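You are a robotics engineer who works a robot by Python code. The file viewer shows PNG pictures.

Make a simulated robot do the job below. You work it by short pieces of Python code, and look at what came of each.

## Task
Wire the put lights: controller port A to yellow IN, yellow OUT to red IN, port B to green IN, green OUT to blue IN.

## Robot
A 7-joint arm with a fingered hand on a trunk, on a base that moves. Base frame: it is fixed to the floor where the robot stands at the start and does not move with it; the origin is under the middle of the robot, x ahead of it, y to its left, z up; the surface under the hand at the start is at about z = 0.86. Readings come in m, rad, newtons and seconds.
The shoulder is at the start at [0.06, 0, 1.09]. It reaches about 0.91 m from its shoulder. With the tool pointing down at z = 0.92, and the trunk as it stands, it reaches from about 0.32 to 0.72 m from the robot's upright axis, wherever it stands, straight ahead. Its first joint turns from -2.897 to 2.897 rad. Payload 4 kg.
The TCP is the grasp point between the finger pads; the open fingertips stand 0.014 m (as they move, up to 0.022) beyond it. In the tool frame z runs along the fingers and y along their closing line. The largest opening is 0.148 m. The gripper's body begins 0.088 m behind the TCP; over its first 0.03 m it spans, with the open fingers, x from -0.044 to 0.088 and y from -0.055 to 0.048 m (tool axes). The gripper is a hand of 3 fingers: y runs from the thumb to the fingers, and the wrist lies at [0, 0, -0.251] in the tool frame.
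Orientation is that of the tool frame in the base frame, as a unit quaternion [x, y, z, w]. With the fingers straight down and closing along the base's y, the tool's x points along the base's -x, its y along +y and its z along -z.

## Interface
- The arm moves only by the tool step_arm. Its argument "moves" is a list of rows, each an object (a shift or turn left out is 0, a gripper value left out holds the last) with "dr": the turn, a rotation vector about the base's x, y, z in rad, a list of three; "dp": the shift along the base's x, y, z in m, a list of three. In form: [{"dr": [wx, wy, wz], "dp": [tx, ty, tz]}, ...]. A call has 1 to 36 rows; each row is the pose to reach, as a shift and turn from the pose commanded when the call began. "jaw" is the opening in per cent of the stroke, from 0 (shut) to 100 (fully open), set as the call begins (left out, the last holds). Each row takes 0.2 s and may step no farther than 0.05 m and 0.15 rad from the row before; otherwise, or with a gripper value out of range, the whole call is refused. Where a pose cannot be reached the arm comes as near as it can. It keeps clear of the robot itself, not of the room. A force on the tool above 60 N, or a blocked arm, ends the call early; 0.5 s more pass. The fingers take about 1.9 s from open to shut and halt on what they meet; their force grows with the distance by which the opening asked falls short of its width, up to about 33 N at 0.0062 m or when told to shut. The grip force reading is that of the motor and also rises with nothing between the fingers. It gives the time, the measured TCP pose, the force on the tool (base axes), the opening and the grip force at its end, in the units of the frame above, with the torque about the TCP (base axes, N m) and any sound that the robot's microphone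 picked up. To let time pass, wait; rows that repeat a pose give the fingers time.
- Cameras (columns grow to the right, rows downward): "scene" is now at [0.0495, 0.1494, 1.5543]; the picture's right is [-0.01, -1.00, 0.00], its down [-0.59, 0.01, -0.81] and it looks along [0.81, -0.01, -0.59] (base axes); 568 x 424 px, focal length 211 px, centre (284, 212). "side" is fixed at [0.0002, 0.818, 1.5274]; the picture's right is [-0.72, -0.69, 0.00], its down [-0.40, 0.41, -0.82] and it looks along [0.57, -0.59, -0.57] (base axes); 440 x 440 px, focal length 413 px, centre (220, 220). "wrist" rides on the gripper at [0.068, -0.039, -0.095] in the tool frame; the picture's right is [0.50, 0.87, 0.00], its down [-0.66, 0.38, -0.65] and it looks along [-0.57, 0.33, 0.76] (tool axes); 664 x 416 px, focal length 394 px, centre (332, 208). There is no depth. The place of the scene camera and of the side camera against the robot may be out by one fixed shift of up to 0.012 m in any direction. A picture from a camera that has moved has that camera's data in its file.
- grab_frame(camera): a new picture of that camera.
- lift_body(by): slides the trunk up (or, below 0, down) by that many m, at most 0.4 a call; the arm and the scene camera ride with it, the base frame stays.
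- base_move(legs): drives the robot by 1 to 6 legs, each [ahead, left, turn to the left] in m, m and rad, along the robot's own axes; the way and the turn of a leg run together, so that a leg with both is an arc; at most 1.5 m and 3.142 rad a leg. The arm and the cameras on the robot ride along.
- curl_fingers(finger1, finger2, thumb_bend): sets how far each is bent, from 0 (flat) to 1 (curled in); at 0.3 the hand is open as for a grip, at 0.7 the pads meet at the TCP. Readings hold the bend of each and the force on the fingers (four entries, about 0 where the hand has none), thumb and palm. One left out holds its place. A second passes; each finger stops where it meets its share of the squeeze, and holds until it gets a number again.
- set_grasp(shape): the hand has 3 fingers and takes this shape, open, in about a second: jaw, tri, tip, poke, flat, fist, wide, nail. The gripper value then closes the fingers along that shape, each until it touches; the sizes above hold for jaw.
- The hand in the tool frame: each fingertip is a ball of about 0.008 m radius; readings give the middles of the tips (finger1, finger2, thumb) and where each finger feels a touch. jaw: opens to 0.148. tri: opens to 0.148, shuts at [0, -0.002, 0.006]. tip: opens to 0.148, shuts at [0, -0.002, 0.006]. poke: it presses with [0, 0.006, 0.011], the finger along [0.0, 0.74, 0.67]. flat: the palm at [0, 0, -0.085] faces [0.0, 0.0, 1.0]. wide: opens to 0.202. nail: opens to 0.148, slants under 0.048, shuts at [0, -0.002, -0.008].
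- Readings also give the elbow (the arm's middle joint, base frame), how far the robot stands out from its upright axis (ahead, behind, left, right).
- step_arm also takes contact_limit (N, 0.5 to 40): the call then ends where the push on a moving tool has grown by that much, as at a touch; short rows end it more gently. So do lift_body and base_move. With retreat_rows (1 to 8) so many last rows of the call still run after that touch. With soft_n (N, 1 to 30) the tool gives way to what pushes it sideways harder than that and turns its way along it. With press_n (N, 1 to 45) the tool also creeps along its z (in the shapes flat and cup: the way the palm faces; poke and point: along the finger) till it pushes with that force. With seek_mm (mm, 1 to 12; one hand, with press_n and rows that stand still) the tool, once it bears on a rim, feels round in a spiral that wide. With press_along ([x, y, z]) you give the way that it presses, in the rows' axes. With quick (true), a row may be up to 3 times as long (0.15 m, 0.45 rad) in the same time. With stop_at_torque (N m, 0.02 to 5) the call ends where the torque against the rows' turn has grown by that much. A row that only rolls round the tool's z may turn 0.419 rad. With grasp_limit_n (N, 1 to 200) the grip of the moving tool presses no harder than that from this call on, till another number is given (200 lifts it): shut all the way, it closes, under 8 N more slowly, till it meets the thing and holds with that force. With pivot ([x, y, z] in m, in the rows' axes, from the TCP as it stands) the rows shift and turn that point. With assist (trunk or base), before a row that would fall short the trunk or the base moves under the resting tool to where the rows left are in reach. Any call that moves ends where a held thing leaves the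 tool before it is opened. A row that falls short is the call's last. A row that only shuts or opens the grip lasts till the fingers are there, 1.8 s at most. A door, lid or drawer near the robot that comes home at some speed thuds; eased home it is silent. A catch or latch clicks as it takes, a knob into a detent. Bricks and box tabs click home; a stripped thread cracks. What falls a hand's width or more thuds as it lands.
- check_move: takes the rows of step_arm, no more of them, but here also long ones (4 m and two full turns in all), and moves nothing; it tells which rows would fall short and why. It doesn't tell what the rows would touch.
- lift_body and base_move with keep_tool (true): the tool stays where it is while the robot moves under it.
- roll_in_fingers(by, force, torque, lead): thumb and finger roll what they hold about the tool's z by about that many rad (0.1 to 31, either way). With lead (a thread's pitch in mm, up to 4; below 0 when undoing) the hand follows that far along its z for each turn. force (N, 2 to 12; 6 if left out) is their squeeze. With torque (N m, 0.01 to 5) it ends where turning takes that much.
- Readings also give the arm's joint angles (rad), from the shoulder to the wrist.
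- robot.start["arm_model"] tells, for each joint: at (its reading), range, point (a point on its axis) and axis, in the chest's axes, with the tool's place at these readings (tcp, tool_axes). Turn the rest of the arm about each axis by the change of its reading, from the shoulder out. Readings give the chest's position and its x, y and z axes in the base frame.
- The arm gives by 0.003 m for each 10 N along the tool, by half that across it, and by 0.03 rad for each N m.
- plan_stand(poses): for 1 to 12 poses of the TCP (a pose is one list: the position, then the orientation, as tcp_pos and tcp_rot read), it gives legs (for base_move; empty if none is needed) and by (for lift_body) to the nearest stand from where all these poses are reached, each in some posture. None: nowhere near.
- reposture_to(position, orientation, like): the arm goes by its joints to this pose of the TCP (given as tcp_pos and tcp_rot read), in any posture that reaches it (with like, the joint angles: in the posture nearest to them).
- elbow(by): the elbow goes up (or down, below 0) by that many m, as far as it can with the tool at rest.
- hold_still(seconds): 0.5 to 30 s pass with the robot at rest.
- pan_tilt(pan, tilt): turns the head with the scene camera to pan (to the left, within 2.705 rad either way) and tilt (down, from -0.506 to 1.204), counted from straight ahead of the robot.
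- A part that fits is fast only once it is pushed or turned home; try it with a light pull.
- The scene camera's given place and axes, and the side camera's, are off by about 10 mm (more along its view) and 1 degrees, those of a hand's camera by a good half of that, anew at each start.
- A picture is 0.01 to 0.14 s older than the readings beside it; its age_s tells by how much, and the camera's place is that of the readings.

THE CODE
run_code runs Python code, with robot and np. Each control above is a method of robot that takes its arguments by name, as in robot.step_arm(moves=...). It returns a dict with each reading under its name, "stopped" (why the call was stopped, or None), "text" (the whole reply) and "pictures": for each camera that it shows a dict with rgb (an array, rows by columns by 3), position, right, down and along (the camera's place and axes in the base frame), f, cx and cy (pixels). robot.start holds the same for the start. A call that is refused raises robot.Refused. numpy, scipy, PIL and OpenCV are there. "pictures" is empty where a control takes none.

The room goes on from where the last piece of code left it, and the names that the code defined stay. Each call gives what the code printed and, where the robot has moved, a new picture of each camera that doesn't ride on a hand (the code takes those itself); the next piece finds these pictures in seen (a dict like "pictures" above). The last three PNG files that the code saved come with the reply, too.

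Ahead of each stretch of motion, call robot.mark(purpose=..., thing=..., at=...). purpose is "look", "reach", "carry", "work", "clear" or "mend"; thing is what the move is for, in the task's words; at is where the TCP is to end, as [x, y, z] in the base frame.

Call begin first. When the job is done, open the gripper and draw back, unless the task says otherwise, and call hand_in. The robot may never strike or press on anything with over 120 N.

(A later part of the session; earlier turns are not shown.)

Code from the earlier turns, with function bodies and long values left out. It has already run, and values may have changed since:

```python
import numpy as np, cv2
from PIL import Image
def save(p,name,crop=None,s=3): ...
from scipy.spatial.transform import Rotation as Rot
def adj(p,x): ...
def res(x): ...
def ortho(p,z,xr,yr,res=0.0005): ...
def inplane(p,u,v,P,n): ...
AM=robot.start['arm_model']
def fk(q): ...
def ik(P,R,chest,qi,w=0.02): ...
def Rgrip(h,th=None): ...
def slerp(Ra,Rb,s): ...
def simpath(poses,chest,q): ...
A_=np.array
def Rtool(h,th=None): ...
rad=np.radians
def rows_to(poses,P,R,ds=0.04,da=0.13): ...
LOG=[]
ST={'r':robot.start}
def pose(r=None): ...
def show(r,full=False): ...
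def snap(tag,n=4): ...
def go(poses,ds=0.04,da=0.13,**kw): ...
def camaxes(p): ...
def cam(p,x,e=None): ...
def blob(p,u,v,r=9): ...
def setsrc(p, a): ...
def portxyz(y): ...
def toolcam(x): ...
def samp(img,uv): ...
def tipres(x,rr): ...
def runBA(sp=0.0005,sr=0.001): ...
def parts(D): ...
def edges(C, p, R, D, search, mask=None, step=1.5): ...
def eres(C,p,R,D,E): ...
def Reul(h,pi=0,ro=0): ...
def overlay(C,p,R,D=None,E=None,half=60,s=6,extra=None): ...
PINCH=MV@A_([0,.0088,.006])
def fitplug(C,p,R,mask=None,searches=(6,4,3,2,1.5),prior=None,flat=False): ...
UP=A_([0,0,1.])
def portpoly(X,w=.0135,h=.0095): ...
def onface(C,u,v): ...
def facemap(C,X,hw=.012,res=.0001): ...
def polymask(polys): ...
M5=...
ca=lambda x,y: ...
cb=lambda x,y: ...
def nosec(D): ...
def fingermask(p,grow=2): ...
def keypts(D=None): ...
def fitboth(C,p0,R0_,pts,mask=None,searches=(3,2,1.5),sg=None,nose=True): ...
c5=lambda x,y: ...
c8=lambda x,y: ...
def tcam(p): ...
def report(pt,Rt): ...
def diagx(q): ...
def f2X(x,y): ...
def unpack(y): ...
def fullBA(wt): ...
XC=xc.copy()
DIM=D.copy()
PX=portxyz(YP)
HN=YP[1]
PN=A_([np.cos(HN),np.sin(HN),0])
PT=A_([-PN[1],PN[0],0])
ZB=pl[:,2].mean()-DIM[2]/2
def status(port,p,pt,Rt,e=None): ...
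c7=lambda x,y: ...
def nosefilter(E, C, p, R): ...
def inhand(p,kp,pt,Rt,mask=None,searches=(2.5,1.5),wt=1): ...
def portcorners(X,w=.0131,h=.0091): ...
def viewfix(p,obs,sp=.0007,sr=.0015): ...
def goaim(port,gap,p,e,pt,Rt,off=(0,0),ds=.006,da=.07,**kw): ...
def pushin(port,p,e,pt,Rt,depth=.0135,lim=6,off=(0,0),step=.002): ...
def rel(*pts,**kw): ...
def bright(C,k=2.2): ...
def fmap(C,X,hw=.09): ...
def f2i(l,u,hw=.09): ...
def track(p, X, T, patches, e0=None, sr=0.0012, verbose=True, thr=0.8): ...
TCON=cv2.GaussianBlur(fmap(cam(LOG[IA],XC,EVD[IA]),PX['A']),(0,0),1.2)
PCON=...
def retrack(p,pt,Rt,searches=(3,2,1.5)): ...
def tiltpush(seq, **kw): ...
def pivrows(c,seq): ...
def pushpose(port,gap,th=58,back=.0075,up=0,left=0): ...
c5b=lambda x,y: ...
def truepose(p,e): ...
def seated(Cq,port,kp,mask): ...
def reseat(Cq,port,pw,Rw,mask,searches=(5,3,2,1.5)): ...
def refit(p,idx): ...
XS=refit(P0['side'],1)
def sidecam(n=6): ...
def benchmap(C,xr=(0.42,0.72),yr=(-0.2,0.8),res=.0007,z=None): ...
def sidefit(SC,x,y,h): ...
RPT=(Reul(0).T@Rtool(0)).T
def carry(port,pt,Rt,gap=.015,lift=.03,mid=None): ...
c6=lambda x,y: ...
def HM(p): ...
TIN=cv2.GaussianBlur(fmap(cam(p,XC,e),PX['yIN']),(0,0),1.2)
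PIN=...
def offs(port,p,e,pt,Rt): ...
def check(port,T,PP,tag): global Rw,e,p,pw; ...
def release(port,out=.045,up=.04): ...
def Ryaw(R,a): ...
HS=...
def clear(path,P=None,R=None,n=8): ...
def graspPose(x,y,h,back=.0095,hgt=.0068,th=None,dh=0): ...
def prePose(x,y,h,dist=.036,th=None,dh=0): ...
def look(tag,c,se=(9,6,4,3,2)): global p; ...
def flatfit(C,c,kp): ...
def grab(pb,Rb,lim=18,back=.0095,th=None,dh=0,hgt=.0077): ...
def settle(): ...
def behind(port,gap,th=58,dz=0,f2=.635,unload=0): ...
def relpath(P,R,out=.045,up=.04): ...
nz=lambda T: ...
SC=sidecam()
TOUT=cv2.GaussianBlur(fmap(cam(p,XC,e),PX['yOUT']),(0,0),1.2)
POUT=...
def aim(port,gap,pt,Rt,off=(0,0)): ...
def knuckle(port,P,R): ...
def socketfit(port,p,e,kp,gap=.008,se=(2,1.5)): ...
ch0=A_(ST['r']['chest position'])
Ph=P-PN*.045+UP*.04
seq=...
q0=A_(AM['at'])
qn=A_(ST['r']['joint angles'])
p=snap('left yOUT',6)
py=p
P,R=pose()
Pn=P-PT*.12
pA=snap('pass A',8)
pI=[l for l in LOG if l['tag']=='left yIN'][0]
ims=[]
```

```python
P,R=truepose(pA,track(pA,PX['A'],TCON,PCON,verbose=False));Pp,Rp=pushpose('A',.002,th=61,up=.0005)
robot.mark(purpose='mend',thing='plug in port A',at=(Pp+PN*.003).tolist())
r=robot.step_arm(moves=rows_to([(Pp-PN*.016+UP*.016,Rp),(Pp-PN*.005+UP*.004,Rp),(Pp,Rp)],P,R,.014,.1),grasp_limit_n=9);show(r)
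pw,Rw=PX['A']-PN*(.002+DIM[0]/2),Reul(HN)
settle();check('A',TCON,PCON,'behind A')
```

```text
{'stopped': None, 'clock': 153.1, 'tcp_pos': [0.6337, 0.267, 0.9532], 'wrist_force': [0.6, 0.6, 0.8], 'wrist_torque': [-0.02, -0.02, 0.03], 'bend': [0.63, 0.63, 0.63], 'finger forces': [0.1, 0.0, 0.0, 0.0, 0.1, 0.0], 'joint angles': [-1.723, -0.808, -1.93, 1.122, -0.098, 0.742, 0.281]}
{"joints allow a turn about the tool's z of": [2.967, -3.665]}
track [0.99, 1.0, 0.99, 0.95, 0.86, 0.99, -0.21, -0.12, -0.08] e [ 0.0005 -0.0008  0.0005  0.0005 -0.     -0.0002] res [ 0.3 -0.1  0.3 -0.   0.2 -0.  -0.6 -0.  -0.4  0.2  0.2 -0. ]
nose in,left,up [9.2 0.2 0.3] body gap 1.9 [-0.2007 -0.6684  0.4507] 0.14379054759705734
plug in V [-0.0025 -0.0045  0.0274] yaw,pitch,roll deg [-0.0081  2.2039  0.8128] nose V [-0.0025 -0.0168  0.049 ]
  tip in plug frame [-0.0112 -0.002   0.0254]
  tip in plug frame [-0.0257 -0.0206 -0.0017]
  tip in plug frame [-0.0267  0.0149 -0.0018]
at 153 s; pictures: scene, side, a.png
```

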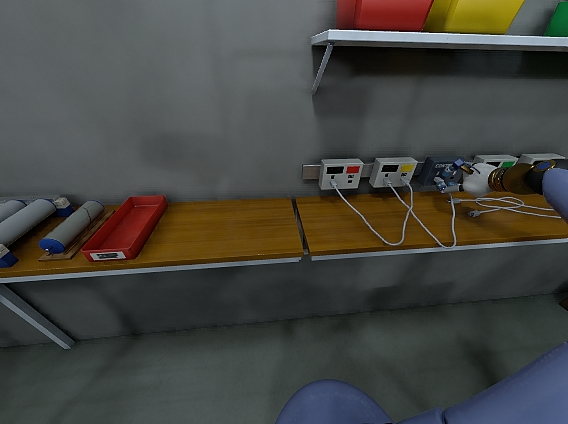

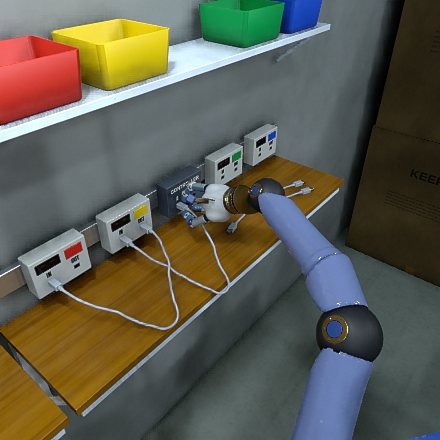

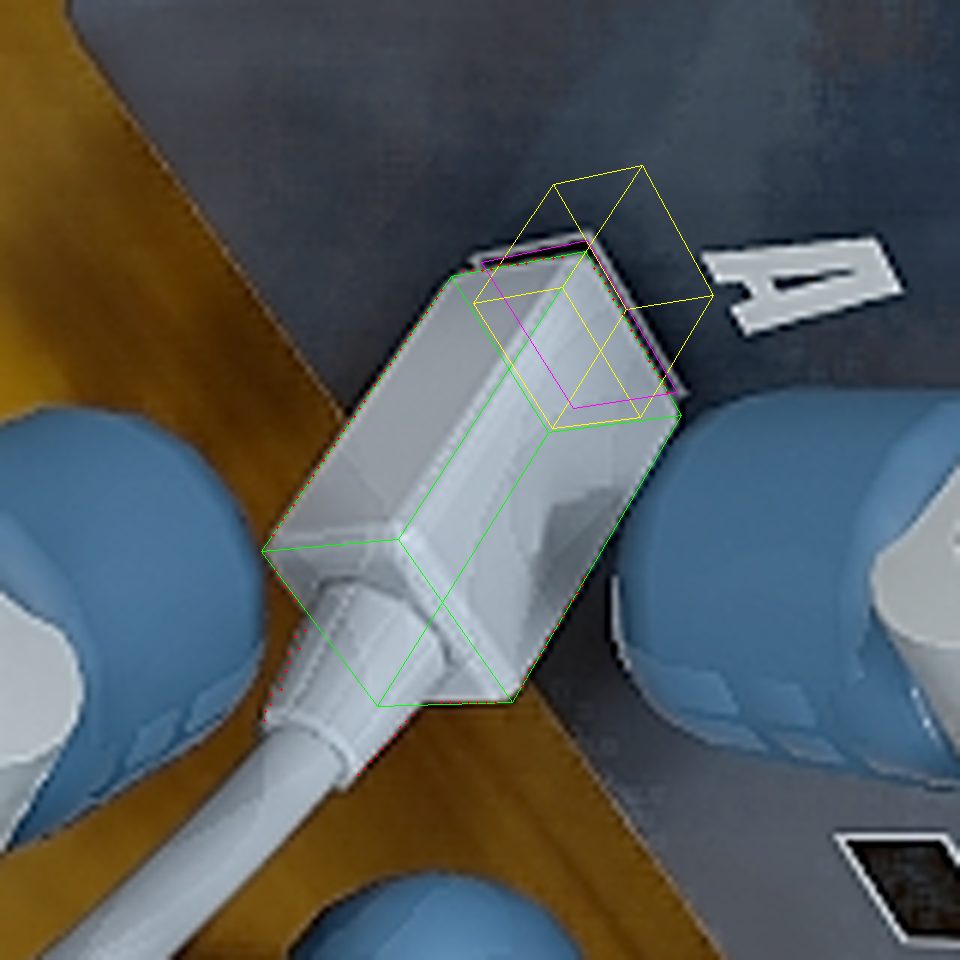

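```python
r=rel((2,2.3,-1))
r=robot.curl_fingers(finger1=.668,finger2=0.695,thumb_bend=0.685);show(r);print(r['fingertips'])
r=rel((2.5,0,0),(5,0,0),(7.5,0,0),(10,0,0),(12,0,0),contact_limit=17);print(r['fingertips'],r.get('touch'),r.get('heard'))
pw,Rw=PX['A']-PN*(.001+DIM[0]/2),Reul(HN)
check('A',TCON,PCON,'seat A3')
```

```text
{'stopped': None, 'clock': 153.6, 'tcp_pos': [0.6381, 0.2696, 0.9531], 'wrist_force': [-0.2, 0.4, -0.2], 'wrist_torque': [0.0, 0.0, -0.01], 'bend': [0.63, 0.63, 0.63], 'finger forces': [0.0, 0.0, 0.1, 0.0, 0.0, 0.1], 'joint angles': [-1.731, -0.805, -1.936, 1.124, -0.101, 0.735, 0.288]}
{"joints allow a turn about the tool's z of": [2.967, -3.665]}
{'stopped': None, 'clock': 154.8, 'tcp_pos': [0.6376, 0.2692, 0.9532], 'wrist_force': [-0.2, -0.2, 0.3], 'wrist_torque': [0.01, 0.0, 0.02], 'bend': [0.66, 0.67, 0.68], 'finger forces': [0.0, 0.9, 0.1, 0.1, 0.7, 0.0], 'joint angles': [-1.73, -0.805, -1.934, 1.124, -0.099, 0.735, 0.288]}
{'mean force': [-0.18, -0.26, 0.03], 'touch': [None, [-0.0082, -0.0003, 0.0082], [-0.0038, -0.0057, 0.0074]]}
[[0.0132, 0.0079, 0.0065], [-0.0111, 0.0058, 0.0071], [0.0003, -0.0118, 0.006]]
{'stopped': "stopped in row 5: the force on the tool changed by as much as was asked; the commanded pose now lies on the row's line, as far along as the tool got", 'clock': 156.7, 'tcp_pos': [0.6411, 0.2684, 0.9547], 'wrist_force': [-8.4, 0.1, 1.5], 'wrist_torque': [-0.02, 0.03, 0.06], 'bend': [0.66, 0.67, 0.69], 'finger forces': [0.1, 6.8, 0.0, 0.0, 5.6, 0.0], 'joint angles': [-1.751, -0.81, -1.944, 1.098, -0.11, 0.745, 0.295]}
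{'touch': [None, [-0.0082, 0.0045, 0.0127], [0.0001, -0.0078, 0.0104]], "joints allow a turn about the tool's z of": [2.967, -3.665], 'stopped in row 5': "the force on the tool changed by as much as was asked; the commanded pose now lies on the row's line, as far along as the tool got"}
[[0.0132, 0.0079, 0.0065], [-0.0096, 0.0062, 0.0068], [0.0001, -0.0105, 0.0068]] [None, [-0.0082, 0.0045, 0.0127], [0.0001, -0.0078, 0.0104]] None
track [1.0, 1.0, 0.99, 0.98, 0.79, 0.98, 0.01, -0.03, -0.01] e [-0.0006 -0.0001  0.0005  0.0001  0.     -0.    ] res [ 0.2 -0.   0.1  0.   0.   0.  -0.1  0.  -0.4  0.1]
nose in,left,up [11.9 -0.   0.1] body gap -0.8 [ 0.2252  0.6793 -0.0109] 0.0775225560678563
plug in V [-0.0007 -0.0016  0.0248] yaw,pitch,roll deg [0.5773 3.4597 0.5474] nose V [-0.0009 -0.0135  0.0466]
  tip in plug frame [-0.0095 -0.0006  0.0209]
  tip in plug frame [-0.0192 -0.0106  0.0027]
  tip in plug frame [-0.019   0.0087  0.0026]
  touch [-0.0138 -0.0085  0.0002]
  touch [-0.0152  0.0063  0.0021]
at 157 s; pictures: scene, side, a.png
```

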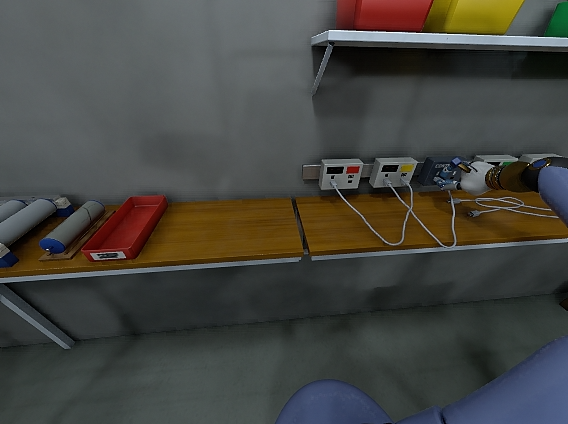

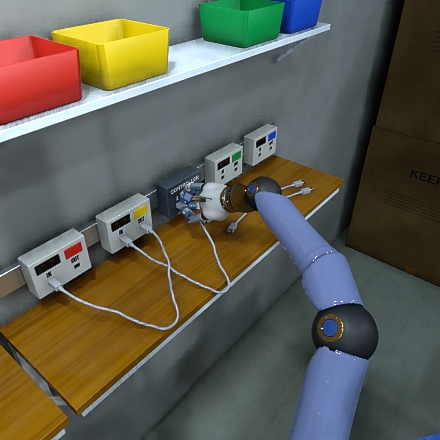

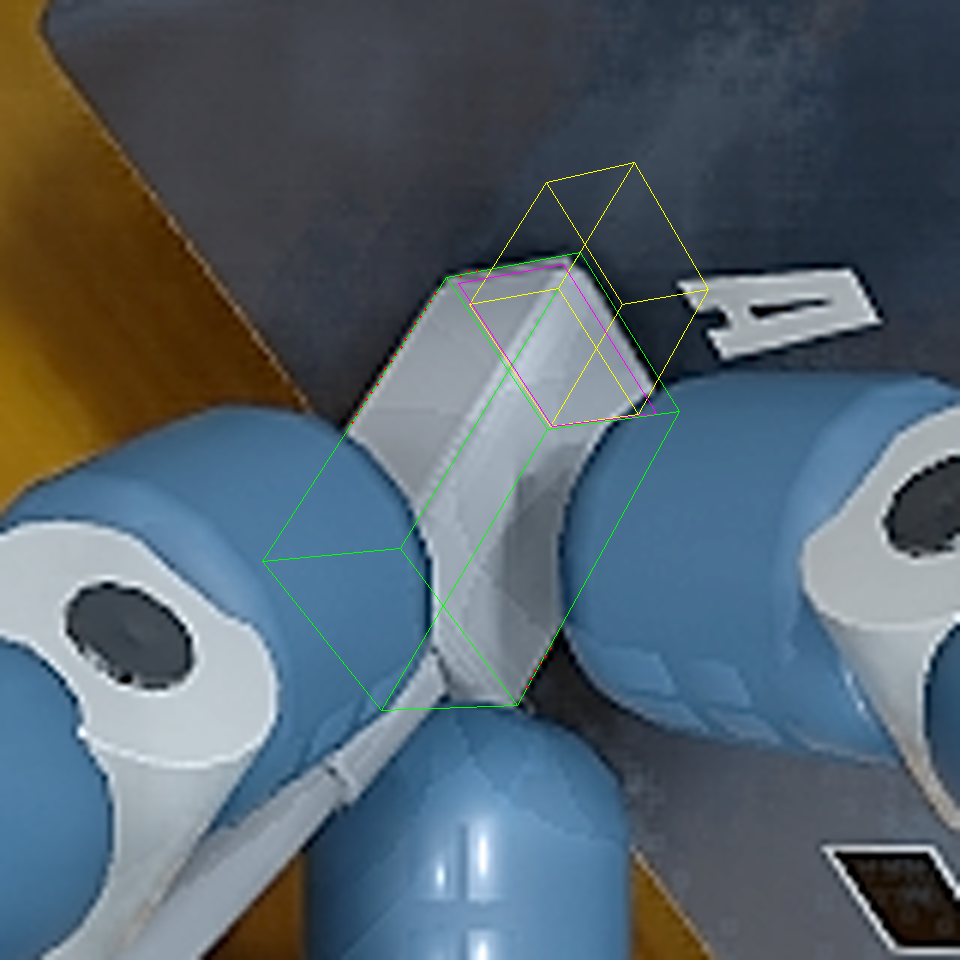

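```python
r=release('A',out=.05,up=.045)
settle();p=snap('left A2',6);e=track(p,PX['A'],TCON,PCON);Cq=cam(p,XC,e)
a_,b_,E=reseat(Cq,'A',PX['A']-PN*(.001+DIM[0]/2),Reul(HN),HM(p),(3,2,1.5))
Image.fromarray(overlay(bright(Cq,1.5),a_,b_,E=E[:0],half=45,s=7)).save('a.png')
print(r['robot x, y, heading'],r['stands out'])
bx,by,bh=r['robot x, y, heading']
robot.mark(purpose='reach',thing='plug for port B',at=[.581,.162,.881])
r=robot.base_move(legs=[[0.0,0.07-by,0.0]],keep_tool=True);show(r);print(r['robot x, y, heading'],r['elbow'],r['chest position'])
```

```text
{'stopped': None, 'clock': 158.5, 'tcp_pos': [0.5936, 0.2651, 0.9984], 'wrist_force': [0.6, -0.1, -0.1], 'wrist_torque': [-0.04, -0.02, -0.02], 'bend': [0.64, 0.63, 0.64], 'finger forces': [0.1, 0.1, 0.0, 0.0, 0.0, 0.0], 'joint angles': [-1.606, -0.742, -1.852, 1.126, -0.063, 0.829, 0.283]}
{"joints allow a turn about the tool's z of": [2.967, -3.665]}
track [1.0, 1.0, 0.99, 0.99, 0.99, 0.99, 0.05, 0.07, -0.05] e [-0.0001 -0.0012  0.0005  0.     -0.0001 -0.0002] res [ 0.1 -0.  -0.   0.   0.1  0.  -0.   0.  -0.1  0.1  0.  -0. ]
nose in,left,up [10.7  0.3  0.3] body gap 0.4 [0.176  0.2168 1.9403] 0.11756025648888624
[-0.0011, 0.6459, -0.004] [0.618, 0.285, 0.329, 0.454]
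{'stopped': None, 'clock': 170.3, 'tcp_pos': [0.594, 0.2675, 0.9978], 'wrist_force': [-0.2, -0.9, -0.5], 'wrist_torque': [-0.02, -0.01, -0.03], 'bend': [0.64, 0.63, 0.64], 'finger forces': [0.1, 0.1, 0.0, 0.1, 0.0, 0.0], 'joint angles': [-0.49, 0.003, 0.03, 1.744, -0.852, 0.531, 2.042]}
[0.0024, 0.0756, -0.002] [0.0912, 0.0953, 1.1385] [0.0001, 0.074, 0.8026]
at 170 s; pictures: scene, side, a.png
```

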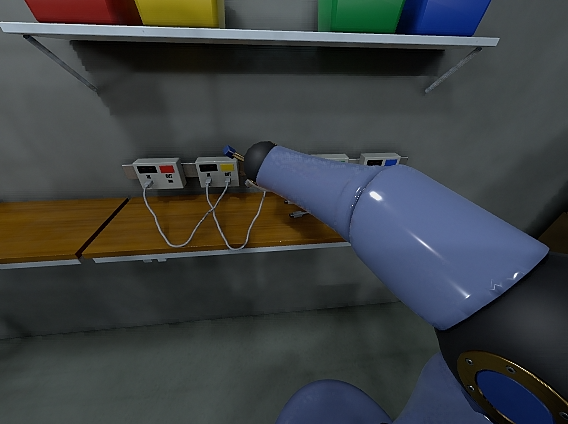

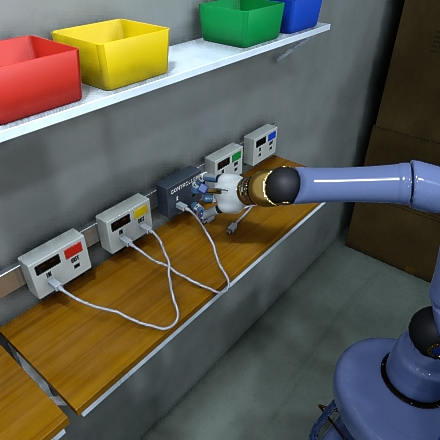

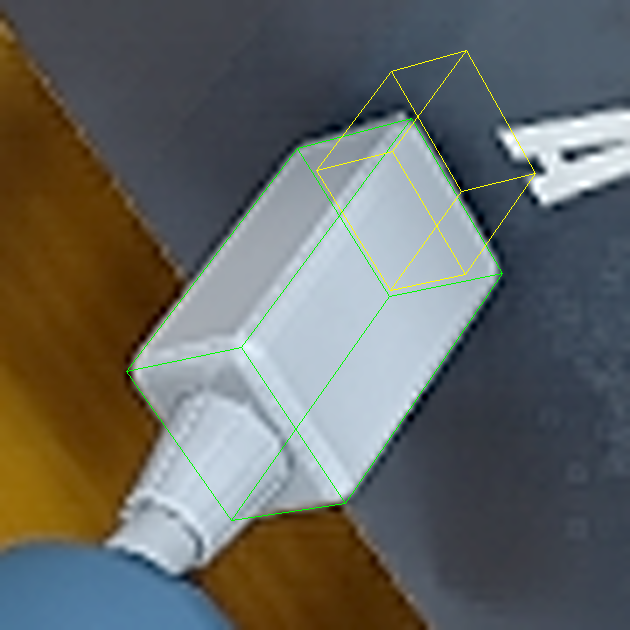

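```python
p=snap('base2',6);e=track(p,PX['A'],TCON,PCON);C=cam(p,XC,e)
a=fitplug(C,A_([.578,.171,ZB+DIM[2]/2]),Reul(rad(106.6)),fingermask(p)|M5,(6,4,3,2),flat=True);print(a[0],np.degrees(Rot.from_matrix(a[1]).as_euler('ZYX')),a[3])
Image.fromarray(overlay(bright(C,1.5),a[0],a[1],E=a[2],half=60)).save('a.png')
c=(a[0][0],a[0][1],np.arctan2(a[1][1,0],a[1][0,0]))
P,R=pose();Pp,Rp=prePose(*c,dist=.04,dh=rad(-4))
path=[(A_([.582,.215,.995]),slerp(R,Rp,.33)),(A_([.582,.155,.965]),slerp(R,Rp,.78)),(Pp,Rp)]
rows=rows_to(path,P,R,.035,.13);print(len(rows),robot.check_move(moves=rows)['text'][:300]);clear(path,P,R)
q=simpath([(P,R)]+path,A_(ST['r']['chest position']),A_(ST['r']['joint angles']))
Image.fromarray(benchmap(adj(py_side,XS) if 'py_side' in globals() else SC,(0.44,0.74),(-0.2,0.3),res=.0004)).save('b.png')
```

```text
track [1.0, 1.0, 0.99, 0.99, 0.99, 0.99, 0.04, 0.07, -0.04] e [ 0.0001  0.0004  0.0002 -0.      0.      0.0001] res [ 0.  -0.  -0.1  0.   0.  -0.   0.1 -0.1 -0.   0.  -0.1  0.1]
[0.5789 0.1659 0.8685] [105.5257  -0.0869   0.2886] 0.2945323875909207
14 every row is in reach
fingertips at the last pose, as now bent (base frame): [[0.585, 0.145, 0.922], [0.605, 0.133, 0.896], [0.571, 0.126, 0.896]]
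clearance mm {'cam': 142, 'body': 38, 'flange': 48, 'wrist': 35, 'k_th': 114, 'k_f1': 83, 'k_f2': 37, 'k2_f1': 67, 'k2_th': 86, 'k2_f2': 57}
[-0.7  -0.06 -0.63  1.8   0.87  0.61 -0.07] 0.0 elbow [0.0815 0.0638 1.1405]
[-0.15  0.5  -0.66  1.24  1.29  1.77 -0.75] 0.0 elbow [0.2484 0.0802 1.0841]
[ 0.17  0.8  -0.23  0.8   1.1   2.01 -0.85] 0.0 elbow [0.3215 0.0211 1.0113]
at 170 s; pictures: scene, side, a.png, b.png
```

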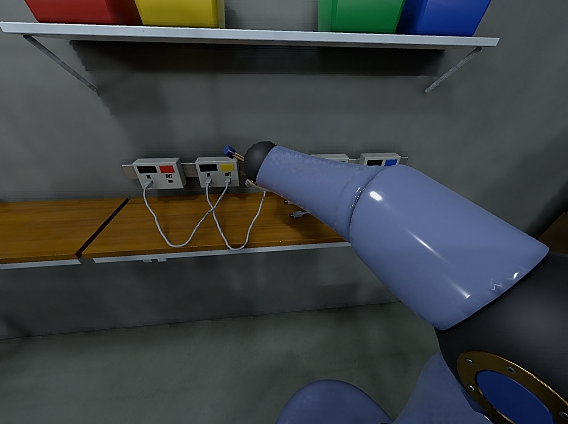

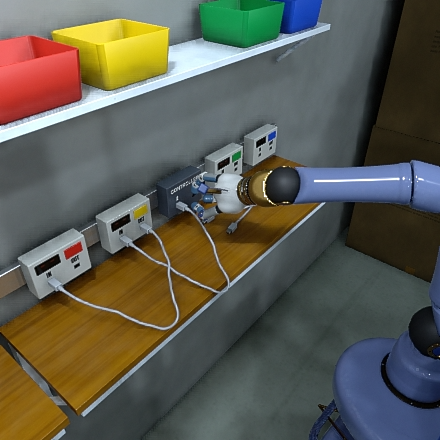

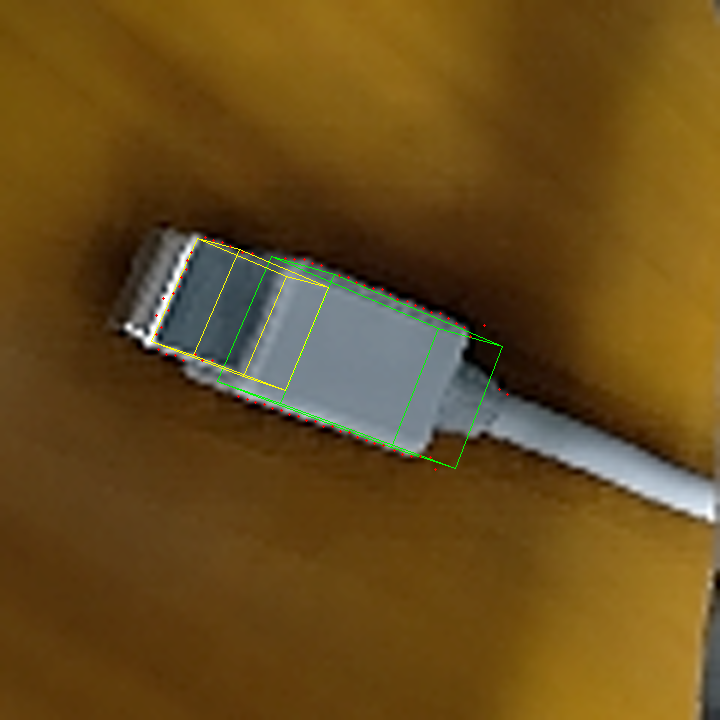

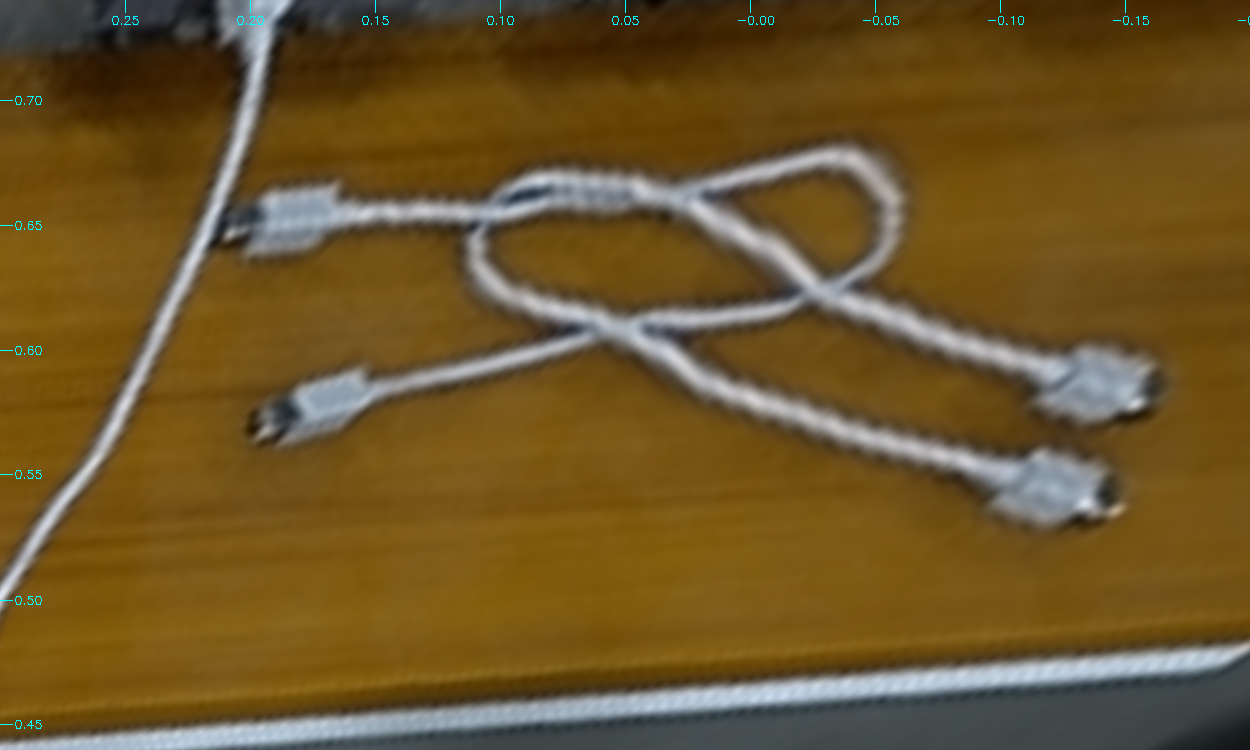

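```python
Pp,Rp=prePose(*c,dist=.036,dh=rad(-6))
path=[(A_([.582,.215,.995]),slerp(R,Rp,.33)),(A_([.582,.158,.962]),slerp(R,Rp,.78)),(Pp,Rp)]
robot.mark(purpose='reach',thing='plug for port B',at=graspPose(*c)[0].tolist())
r=go(path,ds=.035,da=.13)
settle();pb,Rb=look('pre c3b',c)
SC=sidecam();a=sidefit(SC,pb[0],pb[1],np.arctan2(Rb[1,0],Rb[0,0]));print('side',a[0],np.degrees(Rot.from_matrix(a[1]).as_euler('ZYX')),a[3])
```

```text
{'stopped': None, 'clock': 173.6, 'tcp_pos': [0.5868, 0.1333, 0.9059], 'wrist_force': [0.5, -0.5, 0.2], 'wrist_torque': [0.02, 0.03, 0.0], 'bend': [0.64, 0.63, 0.64], 'finger forces': [0.1, 0.0, 0.1, 0.1, 0.0, 0.0], 'joint angles': [0.073, 0.777, -0.424, 0.885, 1.206, 2.014, -0.887]}
{"joints allow a turn about the tool's z of": [3.84, -2.094]}
[0.579  0.1706 0.8673] [107.5216  -0.8939  -0.055 ] 0.18160545899540448
side [0.5779 0.1698 0.8683] [105.5029  -0.0007  -0.0003] 0.01895470676238374
at 174 s; pictures: scene, side, a.png, b.png
```

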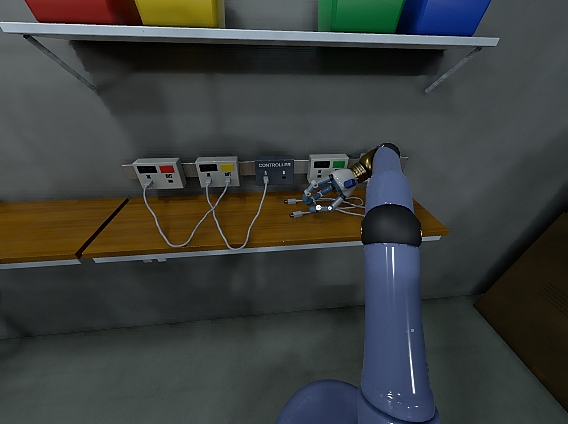

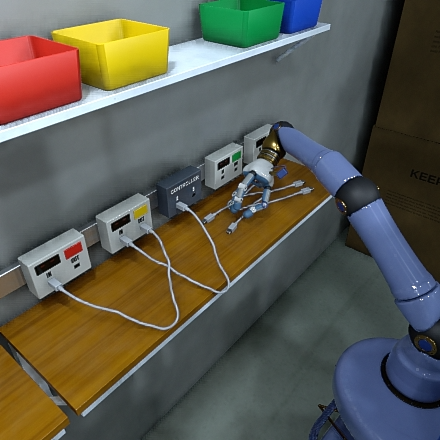

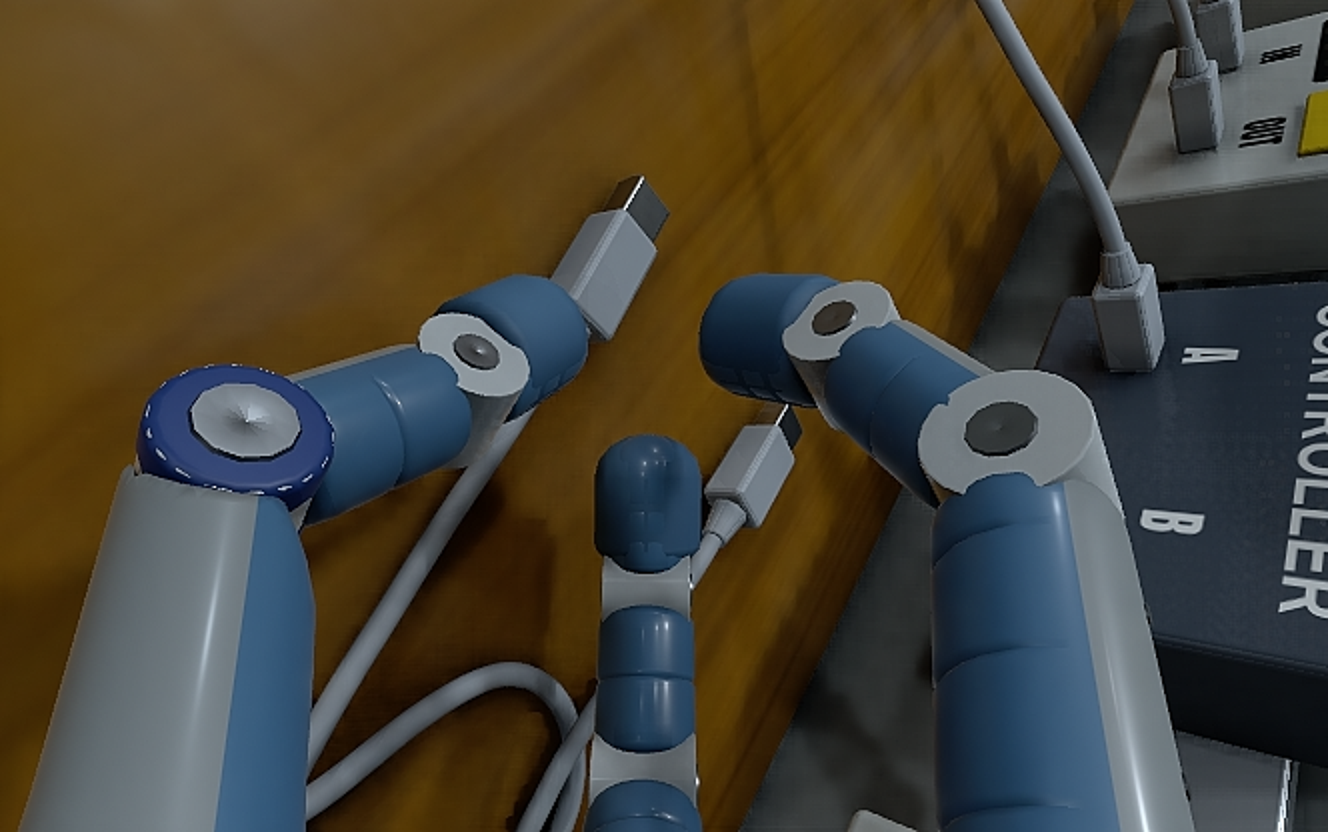

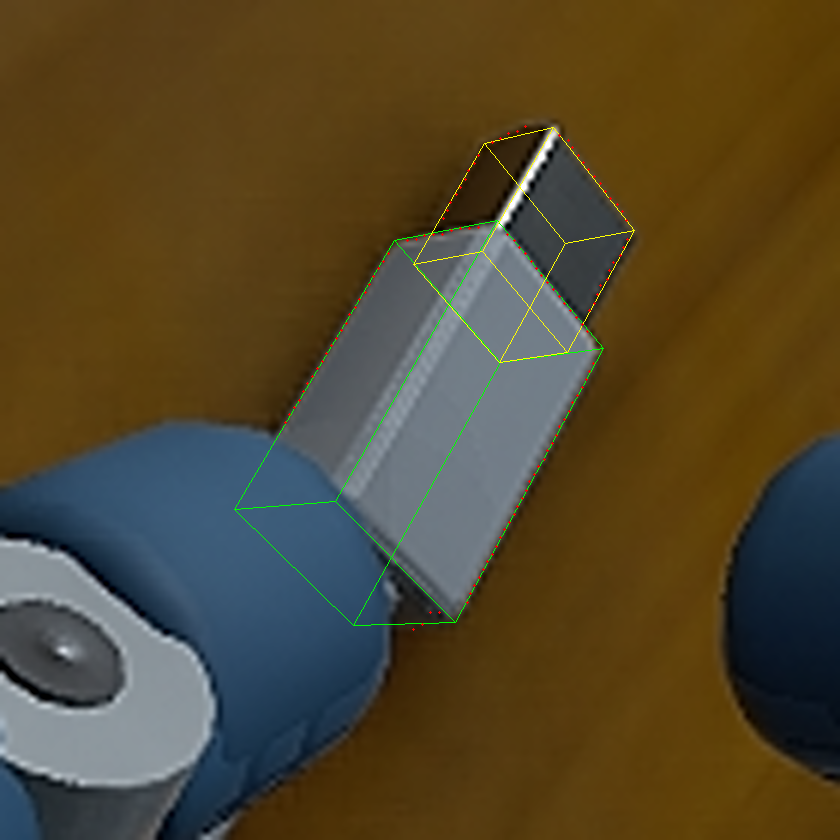

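```python
def atplug(tag,pb,Rb):
    global p
    p=snap(tag,4);C=cam(p,XC);a=fitplug(C,pb,Rb,fingermask(p)|M5,(5,3,2),flat=True);print(a[0],np.degrees(Rot.from_matrix(a[1]).as_euler('ZYX')),a[3])
    Image.fromarray(overlay(bright(C,1.5),a[0],a[1],E=a[2],half=70)).save('a.png')
    P,R=pose();T_=[a[1].T@(P+R@A_(t)-a[0]) for t in ST['r']['fingertips']];print(np.round(A_(T_)*1e3,1).tolist(),'TCP z',P[2],ST['r'].get('touch'))
    return a[0],a[1],A_(T_)
def pinch(tag):
    global p
    r=robot.curl_fingers(finger1=0.70,finger2=0.727,thumb_bend=0.675);show(r);print(r['fingertips'])
    settle();p=snap(tag,6);save(bright(p,1.5),'b.png',(255,70,415,265),6);return r
pb=A_([.5784,.1701,ZB+DIM[2]/2]);Rb=Reul(rad(106.8))
r=grab(pb,Rb,lim=18,back=.0085,dh=rad(-4),hgt=.0073)
pb,Rb,T_=atplug('at c3b',pb,Rb)
m=T_[1:].mean(0)
if abs(m[1])<.002 and -.0105<m[0]<-.005 and m[2]<.0022 and pose()[0][2]<.8822: r=pinch('shut c3b')
```

```text
{'stopped': None, 'clock': 175.6, 'tcp_pos': [0.5808, 0.1605, 0.8809], 'wrist_force': [0.5, -0.4, 0.5], 'wrist_torque': [0.03, -0.02, 0.03], 'bend': [0.64, 0.63, 0.64], 'finger forces': [0.0, 0.0, 0.0, 0.0, 1.2, 0.1], 'joint angles': [0.115, 0.747, -0.195, 0.984, 1.047, 1.899, -0.929]}
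{'touch': [None, None, [-0.0044, -0.0212, 0.0151]], "joints allow a turn about the tool's z of": [3.84, -2.094]}
[0.5808 0.1622 0.8812]
[ 0.0054 -0.001   0.0261]
[-0.0119 -0.0178  0.0002]
[-0.0084  0.018   0.0006]
[0.5787 0.1684 0.8684] [107.653   -1.8819  -0.027 ] 0.22510335176054364
[[8.0, -1.4, 25.8], [-10.5, -17.9, 0.4], [-6.4, 17.9, 0.7]] TCP z 0.8809 [None, None, [-0.0044, -0.0212, 0.0151]]
{'stopped': None, 'clock': 176.9, 'tcp_pos': [0.5811, 0.1603, 0.8804], 'wrist_force': [-0.1, 0.5, 0.2], 'wrist_torque': [-0.02, 0.0, 0.01], 'bend': [0.7, 0.65, 0.65], 'finger forces': [0.1, 5.0, 0.1, 0.0, 5.1, 0.0], 'joint angles': [0.115, 0.747, -0.195, 0.984, 1.047, 1.899, -0.929]}
{'mean force': [0.03, 0.21, 0.31], 'touch': [None, [-0.0101, 0.0054, 0.0058], [-0.0017, -0.0074, 0.0051]]}
[[0.0071, 0.0041, 0.0059], [-0.0115, 0.0095, 0.0081], [-0.0001, -0.0132, 0.0039]]
at 177 s; pictures: scene, side, a.png, b.png
```

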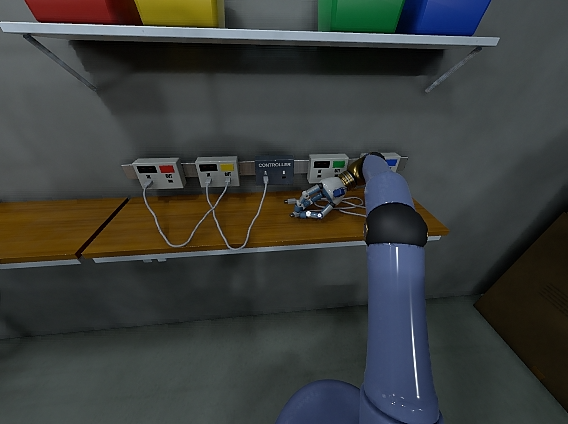

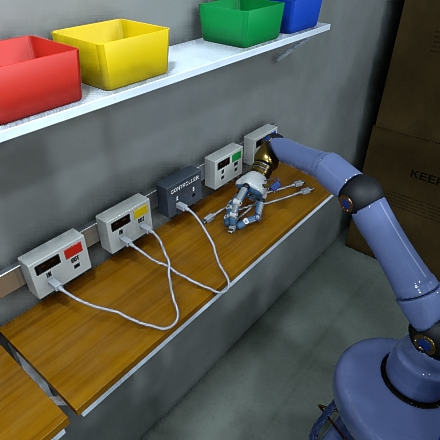

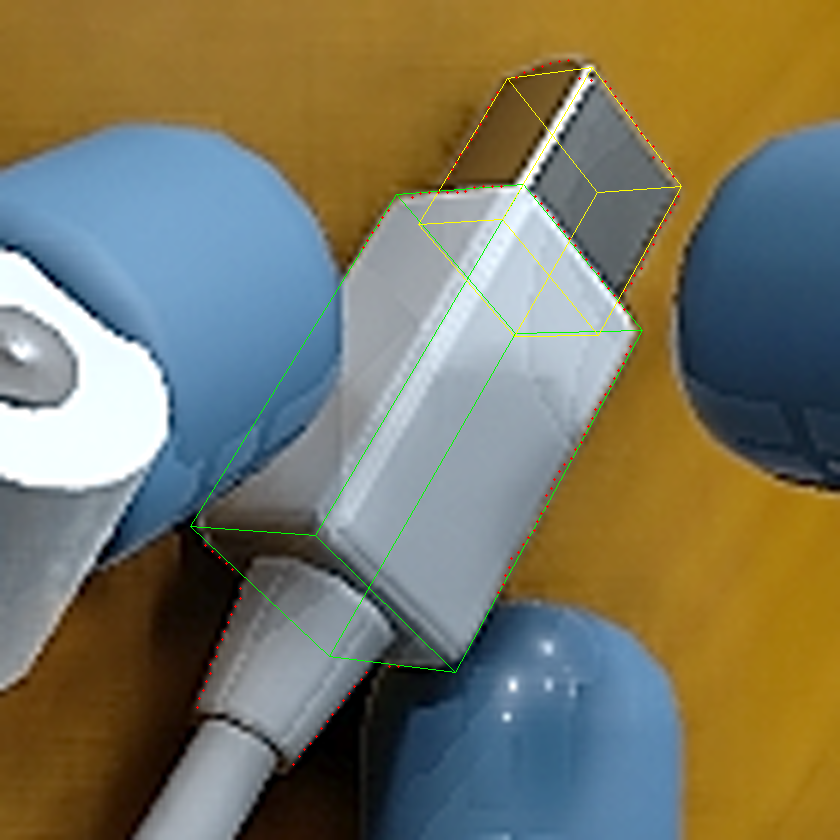

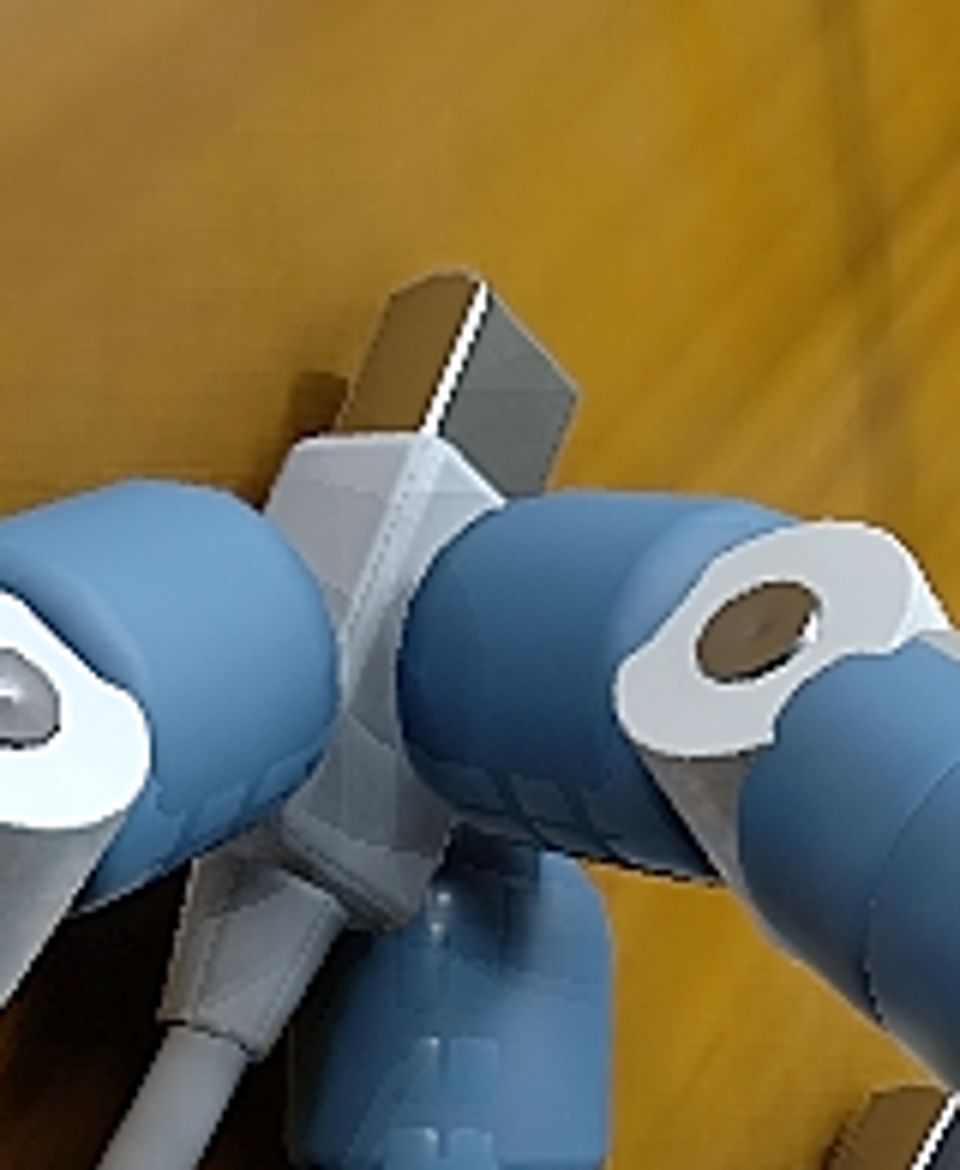

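```python
kp={k:c6(*v) for k,v in dict(ntl=(483,285),nbl=(393,295),ntr=(578,398),ftl=(428,438),fbl=(301,442),rtl=(285,822),rtr=(414,918),boot=(210,1040)).items()}
pt,Rt,E=inhand(p,kp,PINCH+RPT@A_([.008,0,0]),RPT)
Image.fromarray(overlay(bright(tcam(p),1.5),pt,Rt,E=E,half=70)).save('a.png')
Pa,Ra=aim('B',-.007,pt,Rt)
for k,(c_,rr) in HS.items():
    d=Pa+Ra@A_(c_)-PX['B'];print('  ',k,np.round(A_([d@PN,d@PT,d@UP])*1e3),rr)
print(PCON)
```

```text
corner res [[0.2, -0.0], [-0.1, 0.1], [0.5, -1.4], [0.4, -1.1], [-1.0, -0.3], [-2.5, 1.5], [-0.1, 2.6], [0.0, 0.1]]
plug in V [-0.0019  0.0026  0.0118] yaw,pitch,roll deg [14.4878 -0.9371  2.3896] nose V [-0.0082 -0.0105  0.032 ]
  tip in plug frame [ 0.0004 -0.0015  0.0124]
  tip in plug frame [-0.0084 -0.0143  0.0005]
  tip in plug frame [-0.0062  0.0114  0.0004]
  touch [-0.0096 -0.0095  0.0008]
  touch [-0.0059  0.0053  0.0013]
   cam [-70.  90.  96.] 0.018
   body [-116.   26.   67.] 0.048
   flange [-156.   38.   94.] 0.033
   wrist [-230.   60.  143.] 0.045
   k_th [-61.  54.   7.] 0.013
   k_f1 [-33.   5.  72.] 0.013
   k_f2 [-83. -29.  11.] 0.013
   k2_f1 [-19.  -0.  43.] 0.011
   k2_th [-38.  33.  -0.] 0.011
   k2_f2 [-52. -23.   2.] 0.011
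[(0.0155, 0.0455, 0.008, 0.008), (0.004, 0.0455, 0.007, 0.008), (-0.007, 0.0455, 0.007, 0.008), (-0.017, 0.0455, 0.006, 0.008), (-0.027, 0.0455, 0.006, 0.008), (0, 0.0185, 0.006, 0.009), (0.006, 0.0045, 0.004, 0.003), (-0.006, 0.0045, 0.004, 0.003), (0.006, -0.0045, 0.004, 0.003)]
at 177 s; pictures: a.png
```

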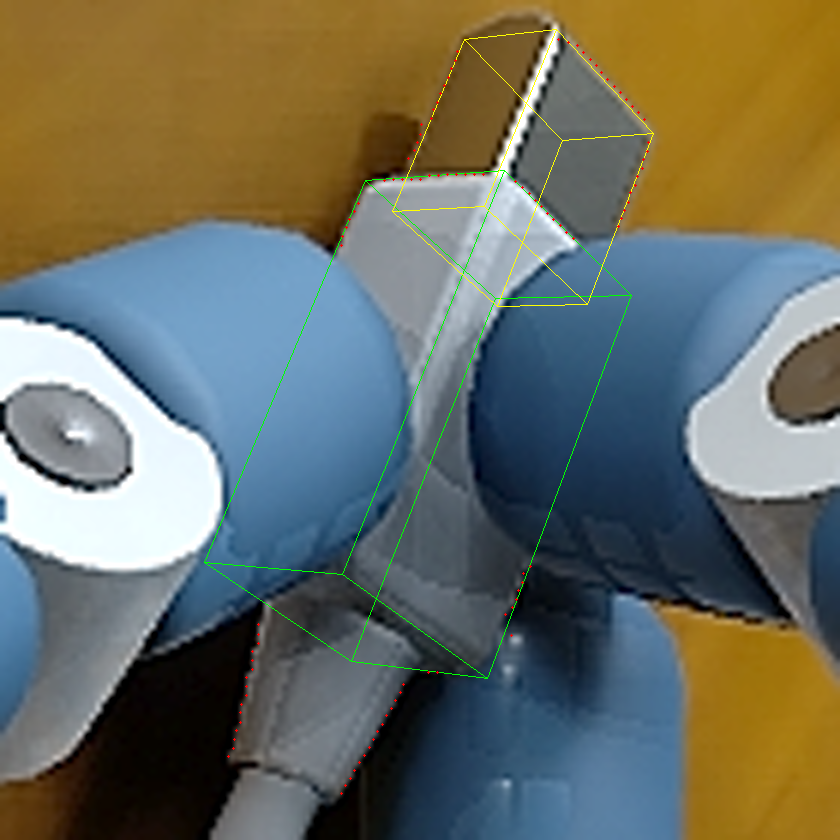

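```python
r=robot.curl_fingers(thumb_bend=0.68);show(r);print(r['fingertips'],r.get('touch'))
settle();p=snap('firm c3b',6)
save(bright(p,1.5),'b.png',(255,70,415,265),6)
```

```text
{'stopped': None, 'clock': 177.8, 'tcp_pos': [0.5811, 0.1602, 0.8804], 'wrist_force': [0.4, -0.2, 0.3], 'wrist_torque': [-0.04, -0.02, 0.02], 'bend': [0.7, 0.64, 0.7], 'finger forces': [0.0, 7.4, 0.0, 0.1, 7.5, 0.0], 'joint angles': [0.115, 0.747, -0.195, 0.984, 1.047, 1.899, -0.929]}
{'mean force': [0.11, 0.0, 0.08], 'touch': [None, [-0.01, 0.0073, 0.0086], [-0.0032, -0.005, 0.0079]]}
[[0.0071, 0.0041, 0.0059], [-0.0125, 0.0121, 0.0078], [-0.0003, -0.0098, 0.0075]] [None, [-0.01, 0.0073, 0.0086], [-0.0032, -0.005, 0.0079]]
at 178 s; pictures: scene, side, b.png
```

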